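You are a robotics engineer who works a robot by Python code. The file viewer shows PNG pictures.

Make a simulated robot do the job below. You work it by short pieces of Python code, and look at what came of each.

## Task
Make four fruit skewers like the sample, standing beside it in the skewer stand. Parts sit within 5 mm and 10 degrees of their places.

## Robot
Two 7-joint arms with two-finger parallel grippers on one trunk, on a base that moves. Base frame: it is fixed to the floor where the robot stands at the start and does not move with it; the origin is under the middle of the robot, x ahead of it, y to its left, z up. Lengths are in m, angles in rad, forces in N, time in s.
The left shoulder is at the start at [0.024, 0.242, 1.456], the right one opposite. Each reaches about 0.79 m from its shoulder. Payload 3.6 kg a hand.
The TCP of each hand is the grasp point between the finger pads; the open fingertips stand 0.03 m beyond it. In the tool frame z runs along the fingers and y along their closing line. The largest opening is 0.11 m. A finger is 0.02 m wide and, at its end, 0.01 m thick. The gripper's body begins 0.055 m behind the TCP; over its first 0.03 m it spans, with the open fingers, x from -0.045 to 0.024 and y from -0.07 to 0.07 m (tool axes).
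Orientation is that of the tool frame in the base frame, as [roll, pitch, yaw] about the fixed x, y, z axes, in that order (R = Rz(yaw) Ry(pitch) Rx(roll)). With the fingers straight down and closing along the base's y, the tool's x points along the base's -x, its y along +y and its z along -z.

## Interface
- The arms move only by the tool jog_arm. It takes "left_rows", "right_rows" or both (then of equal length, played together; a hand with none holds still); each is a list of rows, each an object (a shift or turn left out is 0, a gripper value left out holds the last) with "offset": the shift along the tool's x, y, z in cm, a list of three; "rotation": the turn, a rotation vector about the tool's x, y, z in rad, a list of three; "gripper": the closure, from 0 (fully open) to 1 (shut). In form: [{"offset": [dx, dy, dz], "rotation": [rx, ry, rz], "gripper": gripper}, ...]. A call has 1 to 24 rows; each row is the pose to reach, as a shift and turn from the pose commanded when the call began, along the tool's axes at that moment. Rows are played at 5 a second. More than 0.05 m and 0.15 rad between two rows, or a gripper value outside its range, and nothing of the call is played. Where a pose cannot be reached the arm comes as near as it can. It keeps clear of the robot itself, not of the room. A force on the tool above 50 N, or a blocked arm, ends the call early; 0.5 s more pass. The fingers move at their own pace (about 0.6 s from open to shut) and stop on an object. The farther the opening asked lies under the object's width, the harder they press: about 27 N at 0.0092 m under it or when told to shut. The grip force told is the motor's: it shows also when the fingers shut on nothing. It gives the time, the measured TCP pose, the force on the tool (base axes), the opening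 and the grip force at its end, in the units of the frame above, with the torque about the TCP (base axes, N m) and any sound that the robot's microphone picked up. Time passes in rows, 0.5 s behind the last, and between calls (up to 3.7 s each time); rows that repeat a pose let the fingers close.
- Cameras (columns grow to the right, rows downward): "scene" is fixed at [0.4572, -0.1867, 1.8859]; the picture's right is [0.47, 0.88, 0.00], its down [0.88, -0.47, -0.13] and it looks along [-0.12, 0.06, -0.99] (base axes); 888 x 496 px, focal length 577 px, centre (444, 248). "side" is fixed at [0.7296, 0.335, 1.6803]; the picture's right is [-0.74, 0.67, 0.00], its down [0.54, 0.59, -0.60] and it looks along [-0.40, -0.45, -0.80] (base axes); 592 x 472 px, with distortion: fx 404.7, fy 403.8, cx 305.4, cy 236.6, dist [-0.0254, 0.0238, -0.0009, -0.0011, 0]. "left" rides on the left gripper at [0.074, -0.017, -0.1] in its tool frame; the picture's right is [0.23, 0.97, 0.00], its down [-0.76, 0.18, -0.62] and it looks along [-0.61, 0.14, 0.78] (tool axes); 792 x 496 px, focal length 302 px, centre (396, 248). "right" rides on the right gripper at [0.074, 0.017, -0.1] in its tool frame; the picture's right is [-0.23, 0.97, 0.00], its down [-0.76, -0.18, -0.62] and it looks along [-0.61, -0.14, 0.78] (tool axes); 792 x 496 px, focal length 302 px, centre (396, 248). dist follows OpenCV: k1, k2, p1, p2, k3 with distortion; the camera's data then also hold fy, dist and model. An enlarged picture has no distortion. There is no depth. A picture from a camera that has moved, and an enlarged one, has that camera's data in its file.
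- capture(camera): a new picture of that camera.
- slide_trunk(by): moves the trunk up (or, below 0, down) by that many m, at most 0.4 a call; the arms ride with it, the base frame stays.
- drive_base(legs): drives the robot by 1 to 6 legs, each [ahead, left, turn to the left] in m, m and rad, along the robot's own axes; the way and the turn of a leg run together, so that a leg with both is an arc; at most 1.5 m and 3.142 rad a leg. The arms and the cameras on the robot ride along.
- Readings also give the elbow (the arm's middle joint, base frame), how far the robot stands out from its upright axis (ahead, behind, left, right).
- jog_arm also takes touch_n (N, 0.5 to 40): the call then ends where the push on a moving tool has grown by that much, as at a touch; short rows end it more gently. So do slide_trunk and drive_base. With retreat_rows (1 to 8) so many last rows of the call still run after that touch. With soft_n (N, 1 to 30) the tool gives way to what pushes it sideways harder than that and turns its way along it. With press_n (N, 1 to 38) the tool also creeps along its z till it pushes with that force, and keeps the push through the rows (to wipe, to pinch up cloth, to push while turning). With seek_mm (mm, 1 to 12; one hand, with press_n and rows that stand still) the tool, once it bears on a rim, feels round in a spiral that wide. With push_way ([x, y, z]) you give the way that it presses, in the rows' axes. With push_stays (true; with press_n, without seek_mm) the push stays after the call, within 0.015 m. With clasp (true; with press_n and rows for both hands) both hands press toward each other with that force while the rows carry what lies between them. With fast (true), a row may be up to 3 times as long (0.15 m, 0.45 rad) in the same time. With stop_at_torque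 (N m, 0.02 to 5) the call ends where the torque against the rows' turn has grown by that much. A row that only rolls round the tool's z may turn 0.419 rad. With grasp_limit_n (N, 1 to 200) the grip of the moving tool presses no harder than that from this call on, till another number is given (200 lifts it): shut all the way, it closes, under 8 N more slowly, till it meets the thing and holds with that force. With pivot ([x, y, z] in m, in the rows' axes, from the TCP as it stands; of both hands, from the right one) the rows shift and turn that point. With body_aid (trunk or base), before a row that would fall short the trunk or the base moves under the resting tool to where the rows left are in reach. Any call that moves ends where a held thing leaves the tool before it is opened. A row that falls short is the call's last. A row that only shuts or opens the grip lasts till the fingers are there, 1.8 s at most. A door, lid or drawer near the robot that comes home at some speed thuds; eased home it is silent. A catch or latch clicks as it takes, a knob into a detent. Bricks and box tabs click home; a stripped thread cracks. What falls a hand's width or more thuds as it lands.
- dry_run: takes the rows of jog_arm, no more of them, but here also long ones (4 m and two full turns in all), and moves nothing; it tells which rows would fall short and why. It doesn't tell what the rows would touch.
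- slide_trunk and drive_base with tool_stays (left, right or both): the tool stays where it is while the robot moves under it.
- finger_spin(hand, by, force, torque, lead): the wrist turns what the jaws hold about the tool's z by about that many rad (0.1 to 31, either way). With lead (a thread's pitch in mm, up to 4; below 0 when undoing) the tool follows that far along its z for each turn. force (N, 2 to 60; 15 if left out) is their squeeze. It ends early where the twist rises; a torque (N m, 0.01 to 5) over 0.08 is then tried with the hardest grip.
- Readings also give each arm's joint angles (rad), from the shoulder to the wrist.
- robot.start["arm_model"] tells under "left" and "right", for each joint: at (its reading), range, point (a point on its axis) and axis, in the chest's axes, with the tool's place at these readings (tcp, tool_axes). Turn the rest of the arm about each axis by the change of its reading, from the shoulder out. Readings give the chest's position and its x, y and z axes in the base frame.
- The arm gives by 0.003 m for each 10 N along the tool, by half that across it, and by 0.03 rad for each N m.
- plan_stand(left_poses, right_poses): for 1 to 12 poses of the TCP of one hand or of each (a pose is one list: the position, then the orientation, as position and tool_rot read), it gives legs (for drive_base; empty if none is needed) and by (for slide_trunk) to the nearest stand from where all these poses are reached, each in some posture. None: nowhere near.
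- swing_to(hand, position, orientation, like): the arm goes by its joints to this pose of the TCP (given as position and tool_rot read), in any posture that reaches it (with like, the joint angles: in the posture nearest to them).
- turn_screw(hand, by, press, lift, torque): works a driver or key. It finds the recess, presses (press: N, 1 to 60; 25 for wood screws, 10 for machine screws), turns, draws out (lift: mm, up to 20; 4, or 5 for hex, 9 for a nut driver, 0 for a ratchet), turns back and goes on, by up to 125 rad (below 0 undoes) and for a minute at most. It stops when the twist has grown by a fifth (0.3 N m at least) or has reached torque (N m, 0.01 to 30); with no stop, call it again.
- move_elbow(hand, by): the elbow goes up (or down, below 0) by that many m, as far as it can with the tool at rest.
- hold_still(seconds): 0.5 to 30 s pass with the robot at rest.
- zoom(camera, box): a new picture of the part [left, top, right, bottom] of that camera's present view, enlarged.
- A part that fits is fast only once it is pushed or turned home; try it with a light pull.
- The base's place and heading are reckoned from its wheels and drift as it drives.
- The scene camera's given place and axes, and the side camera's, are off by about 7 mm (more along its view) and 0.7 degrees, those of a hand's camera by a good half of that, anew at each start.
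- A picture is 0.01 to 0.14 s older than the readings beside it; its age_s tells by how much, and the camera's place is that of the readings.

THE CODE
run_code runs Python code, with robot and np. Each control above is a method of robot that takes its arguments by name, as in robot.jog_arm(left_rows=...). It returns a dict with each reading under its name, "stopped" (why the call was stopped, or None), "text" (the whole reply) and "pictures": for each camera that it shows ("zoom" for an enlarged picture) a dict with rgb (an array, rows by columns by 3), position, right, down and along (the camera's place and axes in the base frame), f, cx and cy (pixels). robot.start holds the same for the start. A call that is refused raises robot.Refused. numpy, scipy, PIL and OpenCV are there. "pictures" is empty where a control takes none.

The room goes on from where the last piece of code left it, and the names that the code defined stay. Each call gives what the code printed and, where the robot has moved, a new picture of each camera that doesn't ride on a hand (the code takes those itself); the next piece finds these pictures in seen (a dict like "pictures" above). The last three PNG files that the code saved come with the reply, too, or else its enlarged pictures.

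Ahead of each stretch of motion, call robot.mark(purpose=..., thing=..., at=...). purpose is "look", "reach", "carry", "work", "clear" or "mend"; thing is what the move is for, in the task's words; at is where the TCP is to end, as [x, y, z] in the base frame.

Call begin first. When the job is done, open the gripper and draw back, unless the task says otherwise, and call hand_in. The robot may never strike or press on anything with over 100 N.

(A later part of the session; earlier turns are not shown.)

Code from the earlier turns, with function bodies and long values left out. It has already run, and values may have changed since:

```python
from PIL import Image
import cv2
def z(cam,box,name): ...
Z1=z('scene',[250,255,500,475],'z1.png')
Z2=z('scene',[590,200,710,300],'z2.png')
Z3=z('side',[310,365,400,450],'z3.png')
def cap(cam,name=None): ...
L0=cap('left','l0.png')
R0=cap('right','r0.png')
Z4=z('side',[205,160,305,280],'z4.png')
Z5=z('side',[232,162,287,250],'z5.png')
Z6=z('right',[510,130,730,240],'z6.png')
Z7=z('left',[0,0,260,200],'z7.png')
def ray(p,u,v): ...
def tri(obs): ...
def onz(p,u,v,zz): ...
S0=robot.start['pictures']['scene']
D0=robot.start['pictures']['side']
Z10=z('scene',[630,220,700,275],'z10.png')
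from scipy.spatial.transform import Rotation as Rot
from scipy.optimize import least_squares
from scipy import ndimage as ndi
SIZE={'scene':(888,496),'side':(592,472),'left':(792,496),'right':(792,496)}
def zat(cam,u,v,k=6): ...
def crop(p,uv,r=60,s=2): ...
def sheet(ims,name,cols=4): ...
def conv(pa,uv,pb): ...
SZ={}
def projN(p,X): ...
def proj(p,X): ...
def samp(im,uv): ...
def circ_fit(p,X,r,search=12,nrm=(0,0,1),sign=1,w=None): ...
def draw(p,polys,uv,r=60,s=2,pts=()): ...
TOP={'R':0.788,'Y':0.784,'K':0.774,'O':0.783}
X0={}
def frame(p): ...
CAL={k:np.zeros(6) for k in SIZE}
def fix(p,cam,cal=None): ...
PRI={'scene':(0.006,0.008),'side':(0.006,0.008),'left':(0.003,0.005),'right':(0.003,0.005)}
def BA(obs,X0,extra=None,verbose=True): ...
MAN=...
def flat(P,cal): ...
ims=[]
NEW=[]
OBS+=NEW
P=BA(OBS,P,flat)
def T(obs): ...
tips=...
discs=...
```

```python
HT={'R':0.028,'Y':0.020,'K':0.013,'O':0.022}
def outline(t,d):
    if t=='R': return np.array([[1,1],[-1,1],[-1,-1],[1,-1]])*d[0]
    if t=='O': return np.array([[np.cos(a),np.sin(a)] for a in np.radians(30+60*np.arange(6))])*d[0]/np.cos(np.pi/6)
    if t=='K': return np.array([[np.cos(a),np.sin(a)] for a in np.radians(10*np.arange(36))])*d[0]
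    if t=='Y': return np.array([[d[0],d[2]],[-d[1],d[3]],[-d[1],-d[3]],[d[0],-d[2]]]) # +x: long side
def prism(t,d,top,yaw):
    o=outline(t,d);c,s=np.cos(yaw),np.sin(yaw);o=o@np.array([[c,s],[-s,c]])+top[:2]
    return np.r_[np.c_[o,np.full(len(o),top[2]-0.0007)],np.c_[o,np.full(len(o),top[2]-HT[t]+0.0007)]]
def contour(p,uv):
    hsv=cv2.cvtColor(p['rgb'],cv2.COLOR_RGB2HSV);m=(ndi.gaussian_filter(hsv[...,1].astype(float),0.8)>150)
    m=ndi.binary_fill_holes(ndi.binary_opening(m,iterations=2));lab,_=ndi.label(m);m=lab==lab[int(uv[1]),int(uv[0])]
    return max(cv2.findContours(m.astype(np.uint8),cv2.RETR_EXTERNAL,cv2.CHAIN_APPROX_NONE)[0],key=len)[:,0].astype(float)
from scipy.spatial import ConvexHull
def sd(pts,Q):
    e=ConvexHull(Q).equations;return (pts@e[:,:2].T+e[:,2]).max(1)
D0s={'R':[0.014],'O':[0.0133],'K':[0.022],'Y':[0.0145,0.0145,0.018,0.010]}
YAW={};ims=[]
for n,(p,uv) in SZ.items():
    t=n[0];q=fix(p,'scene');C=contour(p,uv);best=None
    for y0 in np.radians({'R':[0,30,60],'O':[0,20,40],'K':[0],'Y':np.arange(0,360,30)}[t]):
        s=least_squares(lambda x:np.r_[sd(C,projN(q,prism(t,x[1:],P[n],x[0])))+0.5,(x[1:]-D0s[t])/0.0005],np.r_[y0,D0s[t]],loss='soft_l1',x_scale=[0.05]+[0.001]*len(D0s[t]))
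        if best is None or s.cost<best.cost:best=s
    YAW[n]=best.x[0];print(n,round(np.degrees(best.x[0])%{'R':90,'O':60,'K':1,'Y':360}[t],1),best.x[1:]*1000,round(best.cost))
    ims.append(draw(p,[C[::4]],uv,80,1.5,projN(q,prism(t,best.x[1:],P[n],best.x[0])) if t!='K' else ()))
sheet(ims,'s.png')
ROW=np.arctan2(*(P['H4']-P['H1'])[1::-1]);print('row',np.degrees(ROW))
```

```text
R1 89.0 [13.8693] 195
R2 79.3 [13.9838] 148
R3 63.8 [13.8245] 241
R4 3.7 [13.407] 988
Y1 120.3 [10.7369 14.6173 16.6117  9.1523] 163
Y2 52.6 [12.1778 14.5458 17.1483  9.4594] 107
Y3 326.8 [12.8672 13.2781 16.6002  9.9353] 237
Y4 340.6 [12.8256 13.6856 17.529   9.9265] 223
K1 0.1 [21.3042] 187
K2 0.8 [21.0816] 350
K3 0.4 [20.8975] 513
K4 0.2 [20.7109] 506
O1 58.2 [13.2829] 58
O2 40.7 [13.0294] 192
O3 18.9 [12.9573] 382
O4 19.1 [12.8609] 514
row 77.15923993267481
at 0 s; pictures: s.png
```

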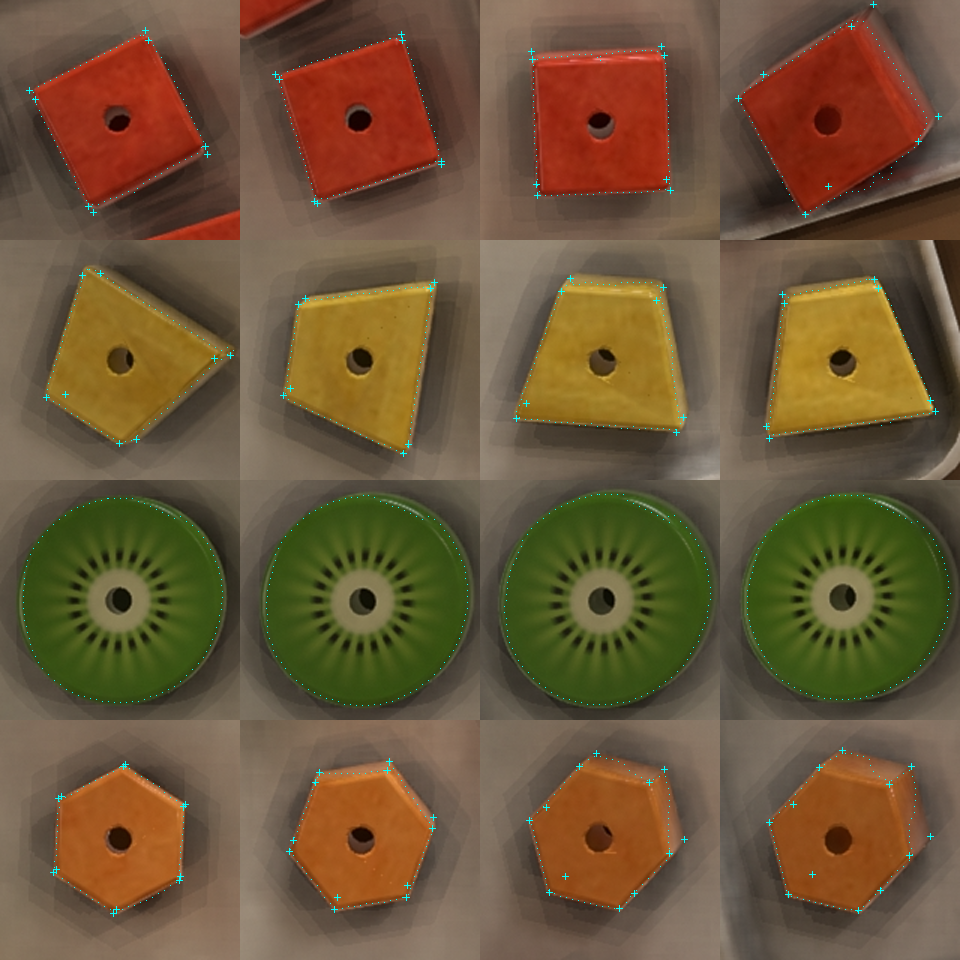

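```python
q=fix(Z10,'scene');SA=np.array([0.5097,0.2372])
def rel(q,uv,zz):
    d=onz(q,*uv,zz)[:2]-SA;return (np.hypot(*d)*1000).round(1),np.degrees(np.arctan2(d[1],d[0])).round(1)
print('yellow corner',rel(q,(318,260),0.8450))
print('red',rel(q,(293,228),0.8170),rel(q,(335,350),0.8170))
print('orange bottom',[rel(q,uv,0.8780) for uv in[(410,187),(413,262),(487,300)]])
print('orange top',[rel(q,uv,0.8990) for uv in[(507,132),(585,245)]])
AM=robot.start['arm_model']
def fk(side,qq,full=False):
    m=AM[side];R=np.eye(3);t=np.zeros(3);pts=[];axs=[]
    for i in range(7):
        a=np.array(m['axis'][i]);a=a/np.linalg.norm(a);p=np.array(m['point'][i])
        pts.append(R@p+t);axs.append(R@a)
        Ri=Rot.from_rotvec(a*(qq[i]-m['at'][i])).as_matrix();t=R@(p-Ri@p)+t;R=R@Ri
    X=R@np.array(m['tcp'])+t;Rt=R@np.array(m['tool_axes']).T
    return (X,Rt,np.array(pts),np.array(axs)) if full else (X,Rt)
def ik(side,X,Rt,chest,q0,it=60,marg=0.05):
    rg=np.array(AM[side]['range']);qq=np.array(q0,float);Xc=np.array(X)-chest
    for _ in range(it):
        x,R,pts,axs=fk(side,qq,True);e=np.r_[Xc-x,0.3*Rot.from_matrix(Rt@R.T).as_rotvec()]
        if np.linalg.norm(e)<2e-4:break
        J=np.r_[np.cross(axs,x-pts).T,0.3*axs.T]
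        dq=J.T@np.linalg.solve(J@J.T+2e-4*np.eye(6),e);dq*=min(1,0.3/np.abs(dq).max())
        qq=np.clip(qq+dq,rg[:,0]+marg,rg[:,1]-marg)
    return qq,np.linalg.norm(e),pts[3]+chest
def HR(psi,th):
    psi,th=np.radians([psi,th])
    zz=np.array([np.sin(th)*np.cos(psi),np.sin(th)*np.sin(psi),-np.cos(th)]);x=np.array([np.cos(th)*np.cos(psi),np.cos(th)*np.sin(psi),np.sin(th)])
    return np.c_[x,np.cross(zz,x),zz]
rng=np.random.default_rng(0)
def iks(side,X,Rt,chest,n=16):
    rg=np.array(AM[side]['range']);out=[]
    for _ in range(n):
        q0=np.array(AM[side]['at']);q0[4:]=rng.uniform(rg[4:,0],rg[4:,1]);q0[:3]+=rng.normal(0,0.3,3)
        s=ik(side,X,Rt,chest,q0)
        if s[1]<1e-3: out.append(s)
    return out
for cz in(1.20,1.10):
  for name,X,psi in[('H4 high',[0.4955,0.1595,0.97],-13),('H4 low',[0.4955,0.1595,0.83],-13),('O4',P['O4'],-41),('S1',[0.32,-0.39,0.85],-13)]:
    R=HR(psi,35);out=iks('right',np.array(X)-0.02*R[:,2],R,np.array([0.003,0,cz]),8)
    print(cz,name,len(out))
    for o in out[:3]:print('   ',o[0].round(2),o[2].round(2))
```

```text
yellow corner (np.float64(19.4), np.float64(-109.7))
red (np.float64(15.9), np.float64(-147.7)) (np.float64(19.0), np.float64(-47.9))
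orange bottom [(np.float64(14.2), np.float64(-148.0)), (np.float64(14.9), np.float64(-85.9)), (np.float64(15.6), np.float64(-22.2))]
orange top [(np.float64(14.6), np.float64(155.7)), (np.float64(14.9), np.float64(31.2))]
1.2 H4 high 0
1.2 H4 low 0
1.2 O4 6
    [ 0.7  -0.2   1.05  1.38  2.27  1.19 -0.57] [ 0.23 -0.2   0.97]
    [ 1.36 -0.2   2.08  1.38 -0.67 -0.63  2.29] [ 0.32 -0.2   1.12]
    [ 1.04 -0.29  1.59  1.38 -0.5  -0.92  2.76] [ 0.29 -0.18  1.05]
1.2 S1 4
    [ 0.   -0.35  0.77  2.37  2.59  1.98 -1.26] [ 0.04 -0.15  0.9 ]
    [ 1.58 -0.35  2.37  2.37  2.29  1.61 -2.66] [ 0.32 -0.15  1.18]
    [-0.13 -0.2   0.64  2.37  2.69  1.93 -1.03] [ 0.01 -0.2   0.89]
1.1 H4 high 0
1.1 H4 low 0
1.1 O4 4
    [ 1.5  -0.31  1.92  1.59 -0.76 -0.86  2.48] [ 0.33 -0.17  1.07]
    [ 1.49 -0.31  1.91  1.59 -0.76 -0.87  2.49] [ 0.33 -0.17  1.07]
    [ 1.42 -0.33  1.81  1.59 -0.71 -0.95  2.57] [ 0.32 -0.17  1.05]
1.1 S1 0
at 0 s; pictures: none, as the robot has not moved
```

```python
def rotm(a,t):
    t=np.atleast_1d(t);return Rot.from_rotvec(np.outer(t,a)).as_matrix()
def sp1(a,u,v):
    up=u-np.outer(u@a,a);vp=v-np.outer(v@a,a);return np.arctan2(np.cross(up,vp)@a,(up*vp).sum(1))
def sp2(a1,a2,u,v,sg):
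    c=a1@a2;al=(c*(u@a2)-v@a1)/(c*c-1);be=(c*(v@a1)-u@a2)/(c*c-1);n=np.cross(a1,a2)
    g2=((u*u).sum(1)-al**2-be**2-2*al*be*c)/(n@n);g=sg*np.sqrt(np.where(g2>=0,g2,np.nan))
    w=np.outer(al,a1)+np.outer(be,a2)+np.outer(g,n);return sp1(a1,w,v),sp1(a2,u,w)
def wrap(a): return (a+np.pi)%(2*np.pi)-np.pi
KIN={}
for side in AM:
    m=AM[side];A=np.array(m['axis']);A/=np.linalg.norm(A,axis=1)[:,None];Pp=np.array(m['point']);at=np.array(m['at'])
    g=np.linspace(m['range'][3][0]+0.3,m['range'][3][1],300);Wg=rotm(A[3],g-at[3])@(Pp[5]-Pp[3])+Pp[3]
    KIN[side]=dict(A=A,P=Pp,at=at,g=g,d=np.linalg.norm(Wg-Pp[1],axis=1),Rt=np.array(m['tool_axes']).T,rg=np.array(m['range']),L=np.linalg.norm(np.array(m['tcp'])-Pp[5]))
def allik(side,X,R,chest,head=0,n=60):
    k=KIN[side];A,Pp,at=k['A'],k['P'],k['at'];Rb=rotm([0,0,1],head)[0]
    R=Rb.T@R;W=Rb.T@(np.array(X)-chest)-k['L']*R[:,2]-Pp[1];d=np.linalg.norm(W)
    if not k['d'].min()<d<k['d'].max(): return np.zeros((0,7)),np.zeros((0,3))
    q4=np.interp(-d,-k['d'],k['g']);R4=rotm(A[3],q4-at[3])[0];w=R4@(Pp[5]-Pp[3])+Pp[3]-Pp[1]
    q3=np.linspace(*k['rg'][2],n);R3=rotm(A[2],q3-at[2]);u=R3@w;out=[];el=[]
    for s1 in(1,-1):
        t1,t2=sp2(A[0],A[1],u,np.tile(W*np.linalg.norm(w)/d,(n,1)),s1);ok=~np.isnan(t1)
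        if not ok.any():continue
        R123=rotm(A[0],t1[ok])@rotm(A[1],t2[ok])@R3[ok];E=(R123@(Pp[3]-Pp[1])+Pp[1])@Rb.T+chest
        Rw=np.transpose(R123@R4,(0,2,1))@R@k['Rt'].T
        for s2 in(1,-1):
            t5,t6=sp2(A[4],A[5],np.tile(A[6],(ok.sum(),1)),Rw@A[6],s2);o2=~np.isnan(t5)
            if not o2.any():continue
            R7=np.transpose(rotm(A[4],t5[o2])@rotm(A[5],t6[o2]),(0,2,1))@Rw[o2];t7=sp1(A[6],np.tile(A[5],(o2.sum(),1)),R7@A[5])
            Q=wrap(np.c_[t1[ok][o2]+at[0],t2[ok][o2]+at[1],q3[ok][o2],np.full(o2.sum(),q4),t5[o2]+at[4],t6[o2]+at[5],t7+at[6]])
            out.append(Q);el.append(E[o2])
    if not out: return np.zeros((0,7)),np.zeros((0,3))
    Q=np.concatenate(out);E=np.concatenate(el);ok=((Q>k['rg'][:,0])&(Q<k['rg'][:,1])).all(1);return Q[ok],E[ok]
def margin(side,Q): 
    rg=KIN[side]['rg'];return np.minimum(Q-rg[:,0],rg[:,1]-Q).min(1)
def gp(X,psi,th=35,back=0.02):
    R=HR(psi,th);return np.array(X)-back*R[:,2],R
poses={}
for h in('H1','H4'):
    for zz in(0.83,0.97):
        for psi in(-26,-13,10): poses[f'{h} {zz} {psi}']=gp([*P[h][:2],zz],psi)
for n,psi in[('R1',-1),('R3',-26),('R4',4),('Y1',30),('Y2',-37),('Y3',57),('Y4',70),('K4',-30),('K3',-20),('O4',-11),('O1',-32)]:
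    poses[n]=gp([*P[n][:2],0.78],psi)
poses['S1']=gp([0.318,-0.389,0.835],-13);poses['S1h']=gp([0.318,-0.389,0.90],-13);poses['S4']=gp([0.348,-0.2425,0.835],-13)
res=[]
for by in(0,0.07):
 for head in np.radians([0,10,20,30,40,50]):
  for cz in(1.15,1.22,1.29,1.36):
    ch=np.array([0.003,by,cz]);mm={1:[], -1:[]}
    for n,(X,R) in poses.items():
        Q,E=allik('right',X,R,ch,head,40)
        for b in(1,-1):
            s=(np.sign(Q[:,5])==b)&(Q[:,2]>0)&(Q[:,1]<1.5);mm[b].append(margin('right',Q[s]).max() if s.any() else -1)
    for b in mm: res.append((np.sum(np.array(mm[b])<0),-np.min(mm[b]),by,round(np.degrees(head)),cz,b,[n for n,v in zip(poses,mm[b]) if v<0.15]))
for r in sorted(res)[:16]:print(r)
```

```text
(np.int64(0), np.float64(-0.04167698556656019), 0, 50, 1.36, -1, ['H1 0.97 -26', 'H1 0.97 -13', 'H1 0.97 10', 'H4 0.97 -26', 'H4 0.97 -13', 'H4 0.97 10', 'S1', 'S1h', 'S4'])
(np.int64(1), np.float64(1.0), 0, 50, 1.36, 1, ['H1 0.97 -26', 'H1 0.97 -13', 'H1 0.97 10', 'H4 0.97 -26', 'H4 0.97 -13', 'H4 0.97 10', 'S1', 'S1h', 'S4'])
(np.int64(3), np.float64(1.0), 0, 40, 1.36, -1, ['H1 0.97 10', 'H4 0.83 -26', 'H4 0.83 -13', 'H4 0.83 10', 'H4 0.97 -26', 'H4 0.97 -13', 'H4 0.97 10', 'S1h'])
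(np.int64(3), np.float64(1.0), 0, 40, 1.36, 1, ['H1 0.97 10', 'H4 0.83 -26', 'H4 0.83 -13', 'H4 0.83 10', 'H4 0.97 -26', 'H4 0.97 -13', 'H4 0.97 10', 'K4', 'S1', 'S1h'])
(np.int64(3), np.float64(1.0), 0, 50, 1.29, -1, ['H1 0.97 -26', 'H1 0.97 -13', 'H1 0.97 10', 'H4 0.83 -26', 'H4 0.83 -13', 'H4 0.97 -26', 'H4 0.97 -13', 'H4 0.97 10', 'S1', 'S1h', 'S4'])
(np.int64(3), np.float64(1.0), 0.07, 40, 1.36, -1, ['H1 0.97 -26', 'H1 0.97 -13', 'H1 0.97 10', 'H4 0.83 -26', 'H4 0.83 -13', 'H4 0.97 -26', 'H4 0.97 -13', 'H4 0.97 10', 'Y3'])
(np.int64(3), np.float64(1.0), 0.07, 40, 1.36, 1, ['H1 0.83 10', 'H1 0.97 -26', 'H1 0.97 -13', 'H1 0.97 10', 'H4 0.83 -26', 'H4 0.83 -13', 'H4 0.97 -26', 'H4 0.97 -13', 'H4 0.97 10', 'Y2', 'Y3', 'S4'])
(np.int64(3), np.float64(1.0), 0.07, 50, 1.22, -1, ['H1 0.83 -26', 'H1 0.83 -13', 'H1 0.83 10', 'H1 0.97 -26', 'H1 0.97 -13', 'H1 0.97 10', 'H4 0.97 -26', 'H4 0.97 -13', 'R1', 'S1', 'S4'])
(np.int64(3), np.float64(1.0), 0.07, 50, 1.29, -1, ['H1 0.97 -26', 'H1 0.97 -13', 'H1 0.97 10', 'H4 0.97 -26', 'H4 0.97 -13', 'S1h', 'S4'])
(np.int64(3), np.float64(1.0), 0.07, 50, 1.36, -1, ['H1 0.97 -26', 'H1 0.97 -13', 'H1 0.97 10', 'R4', 'Y3', 'O4', 'S4'])
(np.int64(3), np.float64(1.0), 0.07, 50, 1.36, 1, ['H1 0.97 -26', 'H1 0.97 -13', 'H1 0.97 10', 'R3', 'R4', 'Y2', 'Y3', 'O4', 'S1h', 'S4'])
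(np.int64(4), np.float64(1.0), 0.07, 50, 1.29, 1, ['H1 0.97 -26', 'H1 0.97 -13', 'H1 0.97 10', 'H4 0.97 -26', 'H4 0.97 -13', 'R1', 'R3', 'Y2', 'S1', 'S1h', 'S4'])
(np.int64(5), np.float64(1.0), 0, 50, 1.29, 1, ['H1 0.97 -26', 'H1 0.97 -13', 'H1 0.97 10', 'H4 0.83 -26', 'H4 0.83 -13', 'H4 0.97 -26', 'H4 0.97 -13', 'H4 0.97 10', 'K4', 'S1', 'S1h', 'S4'])
(np.int64(5), np.float64(1.0), 0.07, 30, 1.36, -1, ['H4 0.83 -26', 'H4 0.83 -13', 'H4 0.83 10', 'H4 0.97 -26', 'H4 0.97 -13', 'H4 0.97 10', 'Y3', 'Y4'])
(np.int64(5), np.float64(1.0), 0.07, 30, 1.36, 1, ['H1 0.83 10', 'H4 0.83 -26', 'H4 0.83 -13', 'H4 0.83 10', 'H4 0.97 -26', 'H4 0.97 -13', 'H4 0.97 10', 'R1', 'Y3', 'Y4'])
(np.int64(5), np.float64(1.0), 0.07, 40, 1.29, -1, ['H1 0.97 -26', 'H1 0.97 -13', 'H1 0.97 10', 'H4 0.83 -26', 'H4 0.83 -13', 'H4 0.83 10', 'H4 0.97 -26', 'H4 0.97 -13', 'H4 0.97 10', 'S4'])
at 0 s; pictures: none, as the robot has not moved
```

```python
Z11=zat('side',356,403,10);Image.fromarray(Z11['rgb']).save('z11.png')
H5=P['H4']+(P['H4']-P['H1'])/3;print(H5)
stip=np.array([0.5086,0.2361,0.9394])
def sax(zz): return H5+(stip-H5)*(zz-H5[2])/(stip[2]-H5[2])
DIM={'R':[0.0139],'O':[0.0133],'K':[0.0216],'Y':[0.0128,0.0142,0.0175,0.0098]}
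def wire(im,q,V,col,s=1):
    U=projN(q,V)*s;n=len(V)//2
    for i in range(n):
        for a,b in((i,(i+1)%n),(n+i,n+(i+1)%n))+(((i,n+i),) if n<10 else ()):
            cv2.line(im,tuple(np.round(U[a]*16).astype(int)),tuple(np.round(U[b]*16).astype(int)),col,1,cv2.LINE_AA,4)
ims=[]
for yy in(-61,-167):
  for p,c in((Z10,'scene'),(Z11,'side')):
    im=p['rgb'].copy();q=fix(p,c)
    wire(im,q,prism('R',DIM['R'],sax(0.8445),np.radians(77)),(0,255,255));wire(im,q,prism('Y',DIM['Y'],sax(0.8645),np.radians(yy)),(255,255,255));wire(im,q,prism('O',DIM['O'],sax(0.8995),np.radians(64)),(0,0,255))
    uv=proj(q,sax(0.86));ims.append(crop({'rgb':im},uv,230,1))
sheet(ims,'s.png',2)
```

```text
[0.5136 0.2388 0.7992]
at 0 s; pictures: z11.png, s.png
```

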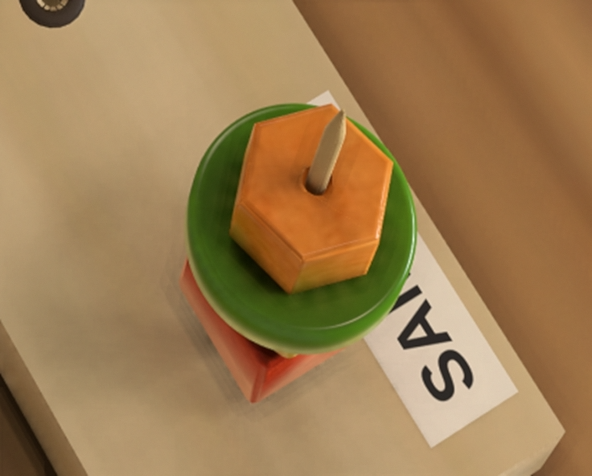

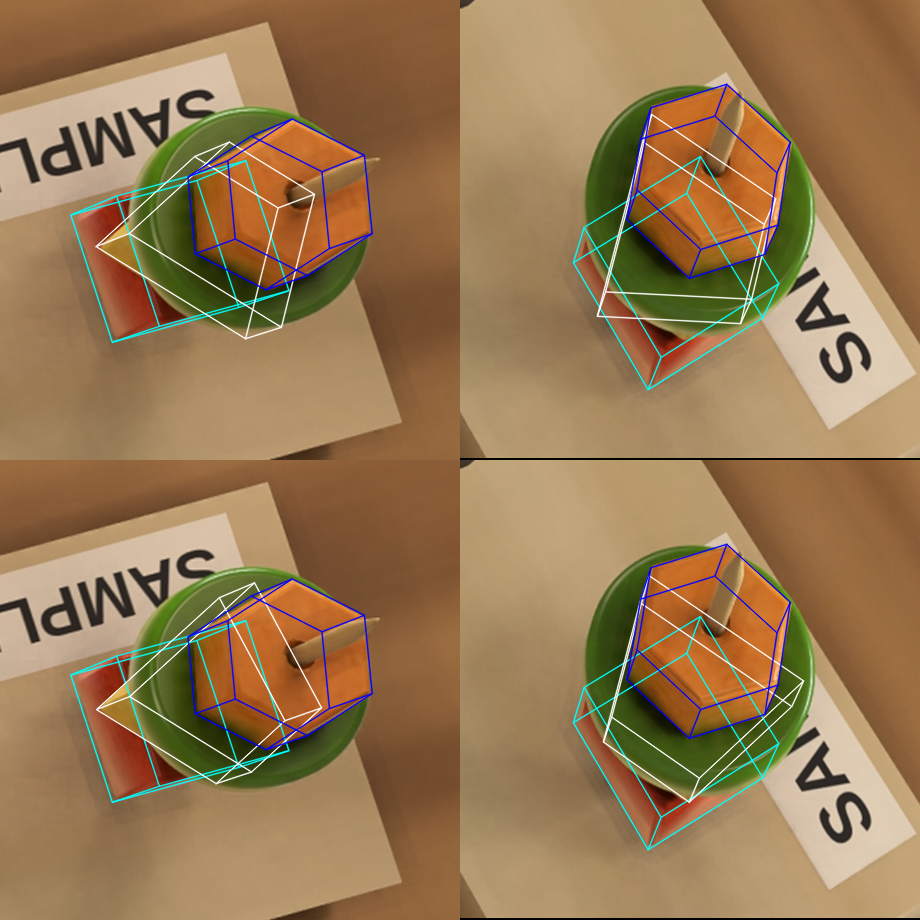

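```python
a=z('scene',[320,60,600,270],'a.png');b=z('side',[300,220,500,420],'b.png')
poses={}
for h in('H1','H4'):
    for zz in(0.83,0.975):
        poses[f'{h} {zz} t']=gp([*P[h][:2],zz],-13,28)
    for zz in(0.855,0.975):
        for psi in(103,-77,-26,34): poses[f'{h} {zz} v{psi}']=gp([*P[h][:2],zz],psi,0)
for n,psi in[('R1',-1),('R3',-26),('R4',4)]: poses[n]=gp([*P[n][:2],0.78],psi,28)
for n,psi in[('Y1',30),('Y2',-37),('Y3',57),('Y4',70),('K4',-30),('K3',-20),('O4',-11),('O1',-32)]: poses[n]=gp([*P[n][:2],0.78],psi,0)
poses['S1']=gp([0.318,-0.389,0.87],-13,0);poses['S1h']=gp([0.318,-0.389,0.94],-13,0);poses['S4']=gp([0.348,-0.2425,0.87],-13,0)
res=[]
for by in(0,0.06):
 for head in np.radians([30,38,46,54]):
  for cz in(1.20,1.25,1.30,1.35):
    ch=np.array([0.003,by,cz]);mm={1:[], -1:[]}
    for n,(X,R) in poses.items():
        Q,E=allik('right',X,R,ch,head,80)
        for b in(1,-1):
            s=(np.sign(Q[:,5])==b)&(Q[:,2]>0)&(Q[:,1]<1.5);mm[b].append(margin('right',Q[s]).max() if s.any() else -1)
    for b in mm: res.append((int(np.sum(np.array(mm[b])<0)),round(float(-np.min(mm[b])),2),by,round(np.degrees(head)),cz,b,[n for n,v in zip(poses,mm[b]) if v<0.12]))
for r in sorted(res)[:14]:print(r)
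```

```text
a.png (496, 888, 3) {'position': array([ 0.4572, -0.1867,  1.8859]), 'right': array([0.4693, 0.883 , 0.    ]), 'down': array([ 0.8755, -0.4653, -0.1306]), 'along': array([-0.1153,  0.0613, -0.9914]), 'f': 1363.0, 'cx': 406.2, 'cy': 444.0, 'age_s': 0.052}
b.png (476, 592, 3) {'position': array([0.7296, 0.335 , 1.6803]), 'right': array([-0.741 ,  0.6715,  0.    ]), 'down': array([ 0.5357,  0.5912, -0.6029]), 'along': array([-0.4049, -0.4467, -0.7978]), 'f': 952.7, 'cx': 70.9, 'cy': 39.2, 'age_s': 0.029}
(0, -0.08, 0, 46, 1.35, -1, ['H1 0.975 t', 'H4 0.975 t', 'H4 0.975 v103'])
(0, -0.08, 0, 46, 1.35, 1, ['H1 0.975 t', 'H4 0.975 t'])
(1, 1.0, 0, 38, 1.3, -1, ['H1 0.975 t', 'H1 0.975 v103', 'H1 0.975 v-77', 'H1 0.975 v-26', 'H1 0.975 v34', 'H4 0.83 t', 'H4 0.975 t', 'H4 0.975 v103', 'H4 0.975 v-77', 'H4 0.975 v-26', 'H4 0.975 v34'])
(1, 1.0, 0, 38, 1.35, -1, ['H1 0.975 v103', 'H1 0.975 v-77', 'H1 0.975 v-26', 'H1 0.975 v34', 'H4 0.83 t', 'H4 0.975 t', 'H4 0.975 v103'])
(1, 1.0, 0, 38, 1.35, 1, ['H1 0.975 v103', 'H1 0.975 v-77', 'H1 0.975 v-26', 'H1 0.975 v34', 'H4 0.83 t', 'H4 0.975 t'])
(1, 1.0, 0, 46, 1.3, -1, ['H1 0.975 t', 'H4 0.975 t', 'H4 0.975 v103', 'H4 0.975 v-77', 'H4 0.975 v-26', 'H4 0.975 v34'])
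(1, 1.0, 0, 46, 1.3, 1, ['H1 0.975 t', 'H4 0.975 t', 'H4 0.975 v103', 'H4 0.975 v-77', 'H4 0.975 v-26', 'H4 0.975 v34'])
(1, 1.0, 0, 54, 1.3, -1, ['H1 0.975 t', 'H1 0.975 v103', 'H1 0.975 v-77', 'H1 0.975 v-26', 'H1 0.975 v34', 'H4 0.975 v103', 'H4 0.975 v-77', 'H4 0.975 v-26', 'H4 0.975 v34'])
(1, 1.0, 0, 54, 1.3, 1, ['H1 0.975 t', 'H1 0.975 v103', 'H1 0.975 v-77', 'H1 0.975 v-26', 'H1 0.975 v34', 'H4 0.975 v103', 'H4 0.975 v-77', 'H4 0.975 v-26', 'H4 0.975 v34'])
(1, 1.0, 0, 54, 1.35, -1, ['H1 0.975 t', 'O4'])
(1, 1.0, 0, 54, 1.35, 1, ['H1 0.975 t', 'O4'])
(1, 1.0, 0.06, 38, 1.35, -1, ['H1 0.975 t', 'H4 0.975 t', 'O4'])
(1, 1.0, 0.06, 38, 1.35, 1, ['H1 0.975 t', 'H4 0.975 t', 'R1', 'O4'])
(1, 1.0, 0.06, 46, 1.35, -1, ['H1 0.975 t', 'H4 0.975 v103', 'H4 0.975 v-77', 'H4 0.975 v-26', 'H4 0.975 v34', 'O4'])
at 0 s; pictures: a.png, b.png
```

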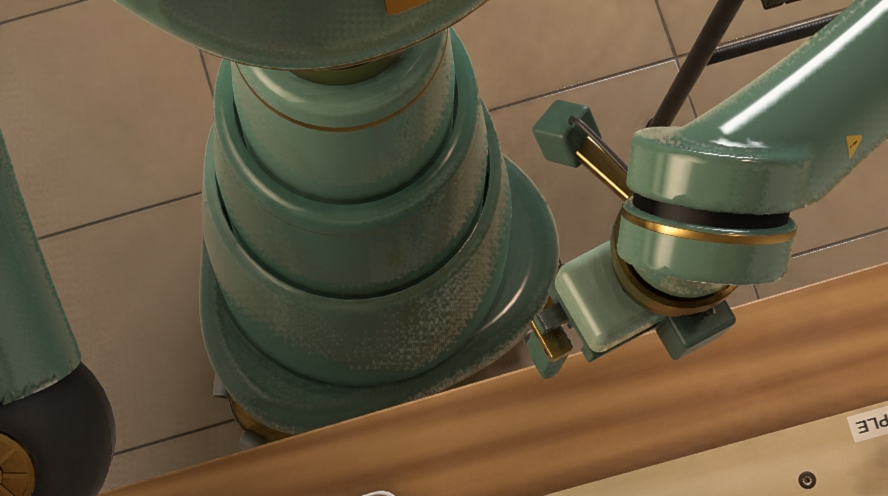

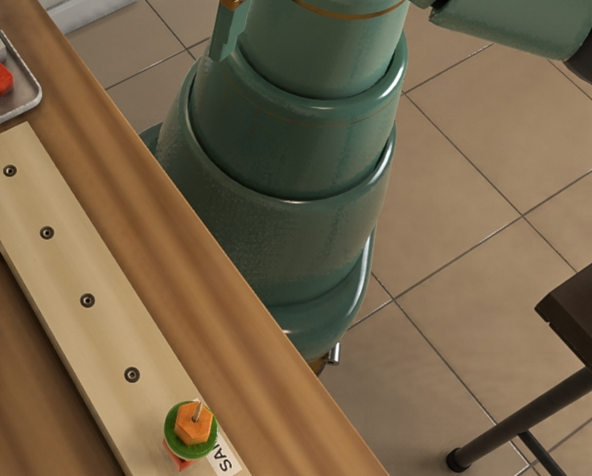

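```python
nrm=np.array([np.cos(ROW-np.pi/2),np.sin(ROW-np.pi/2)])
qR=fix(R0,'right')
for uv,zz in[((360,43),0.0),((370,43),0.0),((713,37),0.0),((500,42),0.08),((500,42),0.0),((317,86),0.763),((700,77),0.763)]:
    X=onz(qR,*uv,zz);print(uv,zz,X,(X[:2]@nrm).round(3))
print('side table foot',onz(fix(b,'side'),457,465,0.0),onz(fix(S0,'scene'),546,113,0.0))
print('wheel',onz(fix(a,'scene'),255,445,0.08),onz(fix(b,'side'),336,360,0.08), onz(fix(a,'scene'),560,240,0.2))
c=z('right',[330,0,792,130],'c.png')
def marg2(Q): return np.minimum(margin('right',Q),(Q[:,3]-0.45))
res=[]
for bx,by in((0,0),(-0.04,0),(-0.04,0.05),(-0.08,0.05),(0.01,0.05)):
 for head in np.radians([40,46,52,58]):
  for cz in(1.30,1.33,1.36,1.39):
    ch=np.array([bx,by,cz]);mm=[]
    for n,(X,R) in poses.items():
        if ' v' in n and 'v-26' not in n: continue
        Q,E=allik('right',X,R,ch,head,100)
        s=(Q[:,5]>0)&(Q[:,2]>0)&(Q[:,1]<1.5);mm.append((marg2(Q[s]).max() if s.any() else -1,n))
    res.append((-round(float(min(mm)[0]),2),bx,by,round(np.degrees(head)),cz,[(n,round(float(v),2)) for v,n in sorted(mm)[:4]]))
for r in sorted(res)[:10]:print(r)
```

```text
(360, 43) 0.0 [ 0.1664 -0.68    0.    ] 0.313
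(370, 43) 0.0 [ 0.1739 -0.6473  0.    ] 0.313
(713, 37) 0.0 [0.4111 0.4692 0.    ] 0.297
(500, 42) 0.08 [ 0.2571 -0.243   0.08  ] 0.305
(500, 42) 0.0 [ 0.2679 -0.2219  0.    ] 0.31
(317, 86) 0.763 [ 0.1604 -0.6661  0.763 ] 0.304
(700, 77) 0.763 [ 0.2641 -0.1627  0.763 ] 0.294
Traceback (most recent call last):
  File "code15", line 5, in <module>
    print('side table foot',onz(fix(b,'side'),457,465,0.0),onz(fix(S0,'scene'),546,113,0.0))
                                ~~~^^^^^^^^^^
  File "code8", line 6, in fix
    M=frame(p);M2=M@Rot.from_rotvec(c[3:]).as_matrix()
  File "code8", line 2, in frame
    M=np.array([p['right'],p['down'],p['along']]).T;U,_,Vt=np.linalg.svd(M);return U@Vt
                ~^^^^^^^^^
TypeError: 'int' object is not subscriptable
at 0 s; pictures: none, as the robot has not moved
```

```python
Zb=zat('side',400,320,2.35)
print('side table foot',onz(fix(S0,'scene'),546,113,0.0),onz(fix(D0,'side'),469,414,0.0))
print('wheel',onz(fix(a,'scene'),255,445,0.08),onz(fix(D0,'side'),418,373,0.08), onz(fix(a,'scene'),560,240,0.2))
def marg2(Q): return np.minimum(margin('right',Q),(Q[:,3]-0.45))
res=[]
for bx,by in((0,0),(-0.04,0),(-0.04,0.05),(-0.08,0.05),(0.01,0.05)):
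 for head in np.radians([40,46,52,58]):
  for cz in(1.30,1.33,1.36,1.39):
    ch=np.array([bx,by,cz]);mm=[]
    for n,(X,R) in poses.items():
        if ' v' in n and 'v-26' not in n: continue
        Q,E=allik('right',X,R,ch,head,100)
        s=(Q[:,5]>0)&(Q[:,2]>0)&(Q[:,1]<1.5);mm.append((marg2(Q[s]).max() if s.any() else -1,n))
    res.append((-round(float(min(mm)[0]),2),bx,by,round(np.degrees(head)),cz,[(n,round(float(v),2)) for v,n in sorted(mm)[:4]]))
for r in sorted(res)[:10]:print(r)
print(robot.plan_stand(right_poses=[list(map(float,poses[n][0]))+list(map(float,Rot.from_matrix(poses[n][1]).as_euler('xyz'))) for n in['H1 0.975 t','H4 0.975 t','H4 0.83 t','H4 0.975 v-26','H4 0.855 v-26','O4','R4','R1','S1','Y4','K4']])['text'])
```

```text
side table foot [-0.0294  0.474   0.    ] [-0.019  0.477  0.   ]
wheel [ 0.1318 -0.2412  0.08  ] [0.0353 0.2426 0.08  ] [0.1023 0.2291 0.2   ]
(-0.09, -0.04, 0, 40, 1.3, [('H4 0.975 t', 0.09), ('O4', 0.09), ('H1 0.975 v-26', 0.1), ('R1', 0.12)])
(-0.07, -0.04, 0, 46, 1.3, [('H1 0.975 t', 0.07), ('O4', 0.09), ('H4 0.975 v-26', 0.14), ('R1', 0.15)])
(-0.03, 0, 0, 46, 1.33, [('H1 0.975 t', 0.03), ('H4 0.975 t', 0.09), ('H4 0.975 v-26', 0.12), ('H1 0.975 v-26', 0.12)])
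(-0.0, -0.04, 0, 52, 1.3, [('H1 0.975 t', 0.0), ('O4', 0.02), ('H4 0.975 v-26', 0.13), ('R1', 0.16)])
(1.0, -0.08, 0.05, 40, 1.3, [('O4', -1.0), ('Y3', -1.0), ('R4', 0.08), ('Y4', 0.13)])
(1.0, -0.08, 0.05, 40, 1.33, [('K3', -1.0), ('O4', -1.0), ('R4', -1.0), ('Y3', -1.0)])
(1.0, -0.08, 0.05, 40, 1.36, [('K3', -1.0), ('O4', -1.0), ('R4', -1.0), ('Y3', -1.0)])
(1.0, -0.08, 0.05, 40, 1.39, [('K3', -1.0), ('O4', -1.0), ('R1', -1.0), ('R4', -1.0)])
(1.0, -0.08, 0.05, 46, 1.3, [('O4', -1.0), ('Y3', -0.06), ('R4', 0.07), ('H1 0.975 t', 0.14)])
(1.0, -0.08, 0.05, 46, 1.33, [('K3', -1.0), ('O4', -1.0), ('R4', -1.0), ('Y3', -1.0)])
legs: [[-0.075, 0.0, 0.0], [0.0, 0.0, 0.524]]
by: -0.3
at 0 s; pictures: scene, side, 083_zoom.png
```

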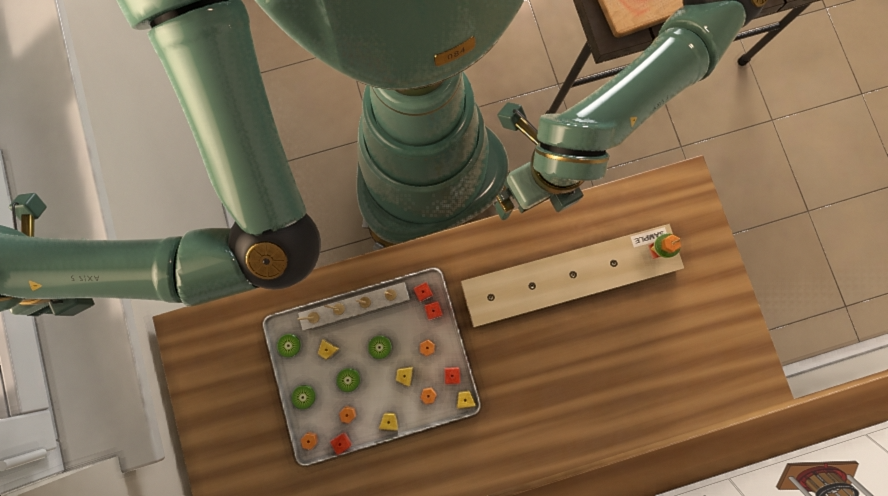

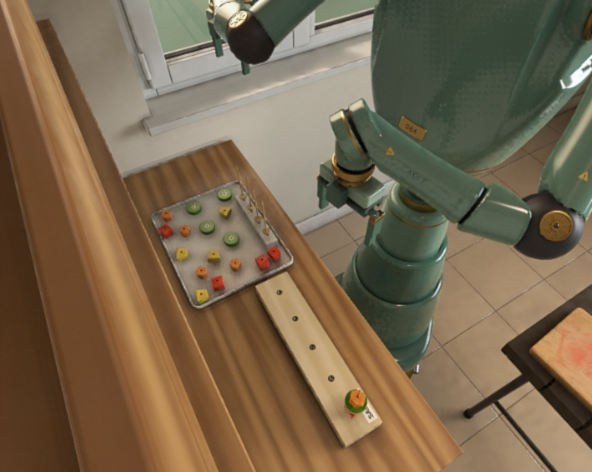

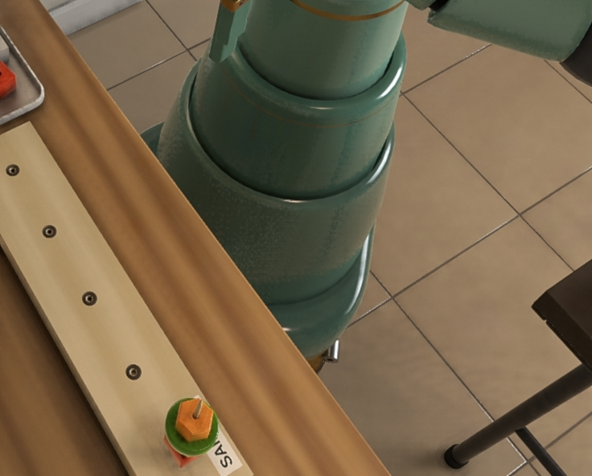

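```python
import itertools,time
t0=time.time()
keys=[n for n in poses if not(' v' in n and 'v-26' not in n) and n not in('Y2','O1','R3','K3')]
def score(bx,by,head,cz,keys=keys,br=1):
    ch=np.array([bx,by,cz]);mm=[]
    for n in keys:
        X,R=poses[n];Q,E=allik('right',X,R,ch,np.radians(head),70)
        s=(Q[:,5]*br>0)&(Q[:,2]>0)&(Q[:,1]<1.5)&(E[:,2]>0.98);mm.append((marg2(Q[s]).max() if s.any() else -1,n))
        if mm[-1][0]<0:break
    return mm
res=[]
for bx,by,head,cz in itertools.product((-0.12,-0.08,-0.04,0),(-0.04,0,0.04,0.08),(15,22,30,38,46),(1.12,1.17,1.22,1.27)):
    mm=score(bx,by,head,cz);res.append((-round(float(min(mm)[0]),2),bx,by,head,cz,[(n,round(float(v),2)) for v,n in sorted(mm)[:4]]))
for r in sorted(res)[:14]:print(r)
print(time.time()-t0)
```

```text
(-0.06, -0.12, -0.04, 46, 1.22, [('H1 0.975 t', 0.06), ('H1 0.83 t', 0.07), ('R1', 0.15), ('O4', 0.16)])
(-0.02, -0.04, 0, 46, 1.27, [('H1 0.975 t', 0.02), ('H4 0.975 v-26', 0.05), ('R1', 0.15), ('S4', 0.18)])
(0.0, -0.12, 0.08, 38, 1.22, [('R4', -0.0), ('H4 0.83 t', 0.04), ('H1 0.83 t', 0.15), ('H4 0.975 v-26', 0.15)])
(0.01, -0.12, 0.08, 46, 1.22, [('R4', -0.01), ('H4 0.83 t', 0.05), ('H1 0.975 t', 0.16), ('H4 0.975 v-26', 0.21)])
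(0.02, -0.12, 0.04, 38, 1.27, [('R4', -0.02), ('H1 0.83 t', 0.22), ('R1', 0.22), ('H1 0.975 v-26', 0.25)])
(0.02, -0.08, 0.08, 46, 1.27, [('Y3', -0.02), ('R4', 0.01), ('H1 0.975 t', 0.08), ('H4 0.975 v-26', 0.14)])
(0.06, -0.12, 0, 38, 1.27, [('H4 0.855 v-26', -0.06), ('H1 0.83 t', 0.07), ('H1 0.975 v-26', 0.2), ('H4 0.975 t', 0.22)])
(0.07, -0.08, 0.08, 30, 1.27, [('R4', -0.07), ('H1 0.83 t', 0.03), ('H4 0.975 t', 0.1), ('H1 0.975 v-26', 0.16)])
(0.09, -0.12, 0.04, 38, 1.22, [('Y3', -0.09), ('H1 0.83 t', 0.08), ('H1 0.975 t', 0.12), ('H4 0.83 t', 0.15)])
(1.0, -0.12, -0.04, 15, 1.12, [('H1 0.83 t', -1.0)])
(1.0, -0.12, -0.04, 15, 1.17, [('H1 0.83 t', -1.0)])
(1.0, -0.12, -0.04, 15, 1.22, [('H1 0.83 t', -1.0)])
(1.0, -0.12, -0.04, 15, 1.27, [('H4 0.83 t', -1.0), ('H1 0.975 t', 0.03), ('H1 0.83 t', 0.11), ('H1 0.975 v-26', 0.14)])
(1.0, -0.12, -0.04, 22, 1.12, [('H1 0.83 t', -1.0)])
3.569636344909668
at 0 s; pictures: none, as the robot has not moved
```

```python
for h in('H1','H4'):
    for zz in(0.83,0.97): poses[f'{h} {zz} t77']=gp([*P[h][:2],zz],77,28)
for n,psi in[('R1',89),('R2',-11),('R3',64),('R4',94)]: poses[n+'b']=gp([*P[n][:2],0.78],psi,28)
poses['R2bh']=gp([*P['R2'][:2],0.90],-11,28)
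base=[n for n in poses if 'v-26' in n]+['Y1','Y3','Y4','K4','O4','S1','S1h','S4']
kA=base+['H1 0.83 t','H1 0.975 t','H4 0.83 t','H4 0.975 t','R1','R4']
kB=base+[n for n in poses if 't77' in n]+['R1b','R2b','R2bh','R3b','R4b']
for nm,ks in(('A',kA),('B',kB)):
  for br in(1,-1):
    res=[]
    for bx,by,head,cz in itertools.product((-0.12,-0.08,-0.04,0),(-0.04,0,0.04,0.08),(15,22,30,38,46),(1.12,1.17,1.22,1.27,1.32)):
        mm=score(bx,by,head,cz,ks,br);res.append((-round(float(min(mm)[0]),2),bx,by,head,cz,[(n,round(float(v),2)) for v,n in sorted(mm)[:4]]))
    print(nm,br)
    for r in sorted(res)[:6]:print('  ',r)
```

```text
A 1
   (-0.11, -0.04, -0.04, 46, 1.32, [('H1 0.975 v-26', 0.11), ('H4 0.975 t', 0.15), ('H1 0.975 t', 0.17), ('H4 0.83 t', 0.21)])
   (-0.06, -0.12, -0.04, 46, 1.22, [('H1 0.975 t', 0.06), ('H1 0.83 t', 0.07), ('R1', 0.15), ('O4', 0.16)])
   (-0.03, 0, -0.04, 46, 1.32, [('H4 0.975 t', 0.03), ('H1 0.975 t', 0.08), ('H1 0.975 v-26', 0.11), ('H4 0.83 t', 0.13)])
   (-0.02, -0.04, 0, 46, 1.27, [('H1 0.975 t', 0.02), ('H4 0.975 v-26', 0.05), ('R1', 0.15), ('S4', 0.18)])
   (-0.01, 0, 0, 46, 1.32, [('H1 0.975 t', 0.01), ('H4 0.975 t', 0.08), ('H4 0.975 v-26', 0.1), ('H1 0.975 v-26', 0.13)])
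   (0.0, -0.12, -0.04, 38, 1.17, [('H4 0.855 v-26', -0.0), ('H1 0.855 v-26', 0.15), ('H1 0.975 v-26', 0.15)])
A -1
   (-0.15, -0.04, -0.04, 46, 1.32, [('H4 0.975 t', 0.15), ('H1 0.975 t', 0.17), ('H4 0.83 t', 0.21), ('H1 0.975 v-26', 0.24)])
   (-0.06, -0.12, -0.04, 46, 1.22, [('H1 0.975 t', 0.06), ('H1 0.83 t', 0.07), ('H1 0.975 v-26', 0.1), ('O4', 0.16)])
   (-0.03, 0, -0.04, 46, 1.32, [('H4 0.975 t', 0.03), ('H1 0.975 t', 0.08), ('H1 0.975 v-26', 0.11), ('H4 0.83 t', 0.13)])
   (-0.02, -0.04, 0, 46, 1.27, [('H1 0.975 t', 0.02), ('H4 0.975 v-26', 0.05), ('S4', 0.18), ('H4 0.975 t', 0.19)])
   (-0.01, 0, 0, 46, 1.32, [('H1 0.975 t', 0.01), ('H4 0.975 t', 0.08), ('H4 0.975 v-26', 0.1), ('H4 0.83 t', 0.17)])
   (0.0, -0.12, -0.04, 38, 1.17, [('H4 0.855 v-26', -0.0), ('H1 0.855 v-26', 0.04), ('H1 0.975 v-26', 0.15)])
B 1
   (0.0, -0.12, -0.04, 38, 1.17, [('H4 0.855 v-26', -0.0), ('H1 0.855 v-26', 0.15), ('H1 0.975 v-26', 0.15)])
   (0.0, -0.12, 0.04, 38, 1.32, [('H4 0.855 v-26', -0.0), ('H1 0.975 v-26', 0.25), ('H1 0.855 v-26', 0.52)])
   (0.02, -0.08, 0.08, 46, 1.27, [('Y3', -0.02), ('H4 0.975 v-26', 0.14), ('H1 0.855 v-26', 0.37), ('H1 0.975 v-26', 0.38)])
   (0.03, -0.12, 0, 38, 1.17, [('O4', -0.03), ('H4 0.975 v-26', 0.18), ('H1 0.975 v-26', 0.19), ('H1 0.855 v-26', 0.2)])
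   (0.03, -0.08, 0.04, 30, 1.32, [('H4 0.855 v-26', -0.03), ('H1 0.975 v-26', 0.11), ('H1 0.855 v-26', 0.49)])
   (0.04, -0.12, 0.04, 30, 1.17, [('Y3', -0.04), ('H1 0.855 v-26', 0.15), ('H1 0.975 v-26', 0.15), ('H4 0.975 v-26', 0.21)])
B -1
   (0.0, -0.12, -0.04, 38, 1.17, [('H4 0.855 v-26', -0.0), ('H1 0.855 v-26', 0.04), ('H1 0.975 v-26', 0.15)])
   (0.0, -0.12, 0.04, 38, 1.32, [('H4 0.855 v-26', -0.0), ('H1 0.975 v-26', 0.33), ('H1 0.855 v-26', 0.81)])
   (0.02, -0.08, 0.08, 46, 1.27, [('Y3', -0.02), ('H4 0.975 v-26', 0.14), ('H1 0.975 v-26', 0.39), ('H4 0.855 v-26', 0.51)])
   (0.03, -0.12, 0, 38, 1.17, [('O4', -0.03), ('H1 0.855 v-26', 0.05), ('H1 0.975 v-26', 0.15), ('H4 0.975 v-26', 0.18)])
   (0.03, -0.08, 0.04, 30, 1.32, [('H4 0.855 v-26', -0.03), ('H1 0.975 v-26', 0.08), ('H1 0.855 v-26', 0.66)])
   (0.04, -0.12, 0.04, 30, 1.17, [('Y3', -0.04), ('H1 0.855 v-26', 0.07), ('H1 0.975 v-26', 0.13), ('H4 0.975 v-26', 0.21)])
at 0 s; pictures: none, as the robot has not moved
```

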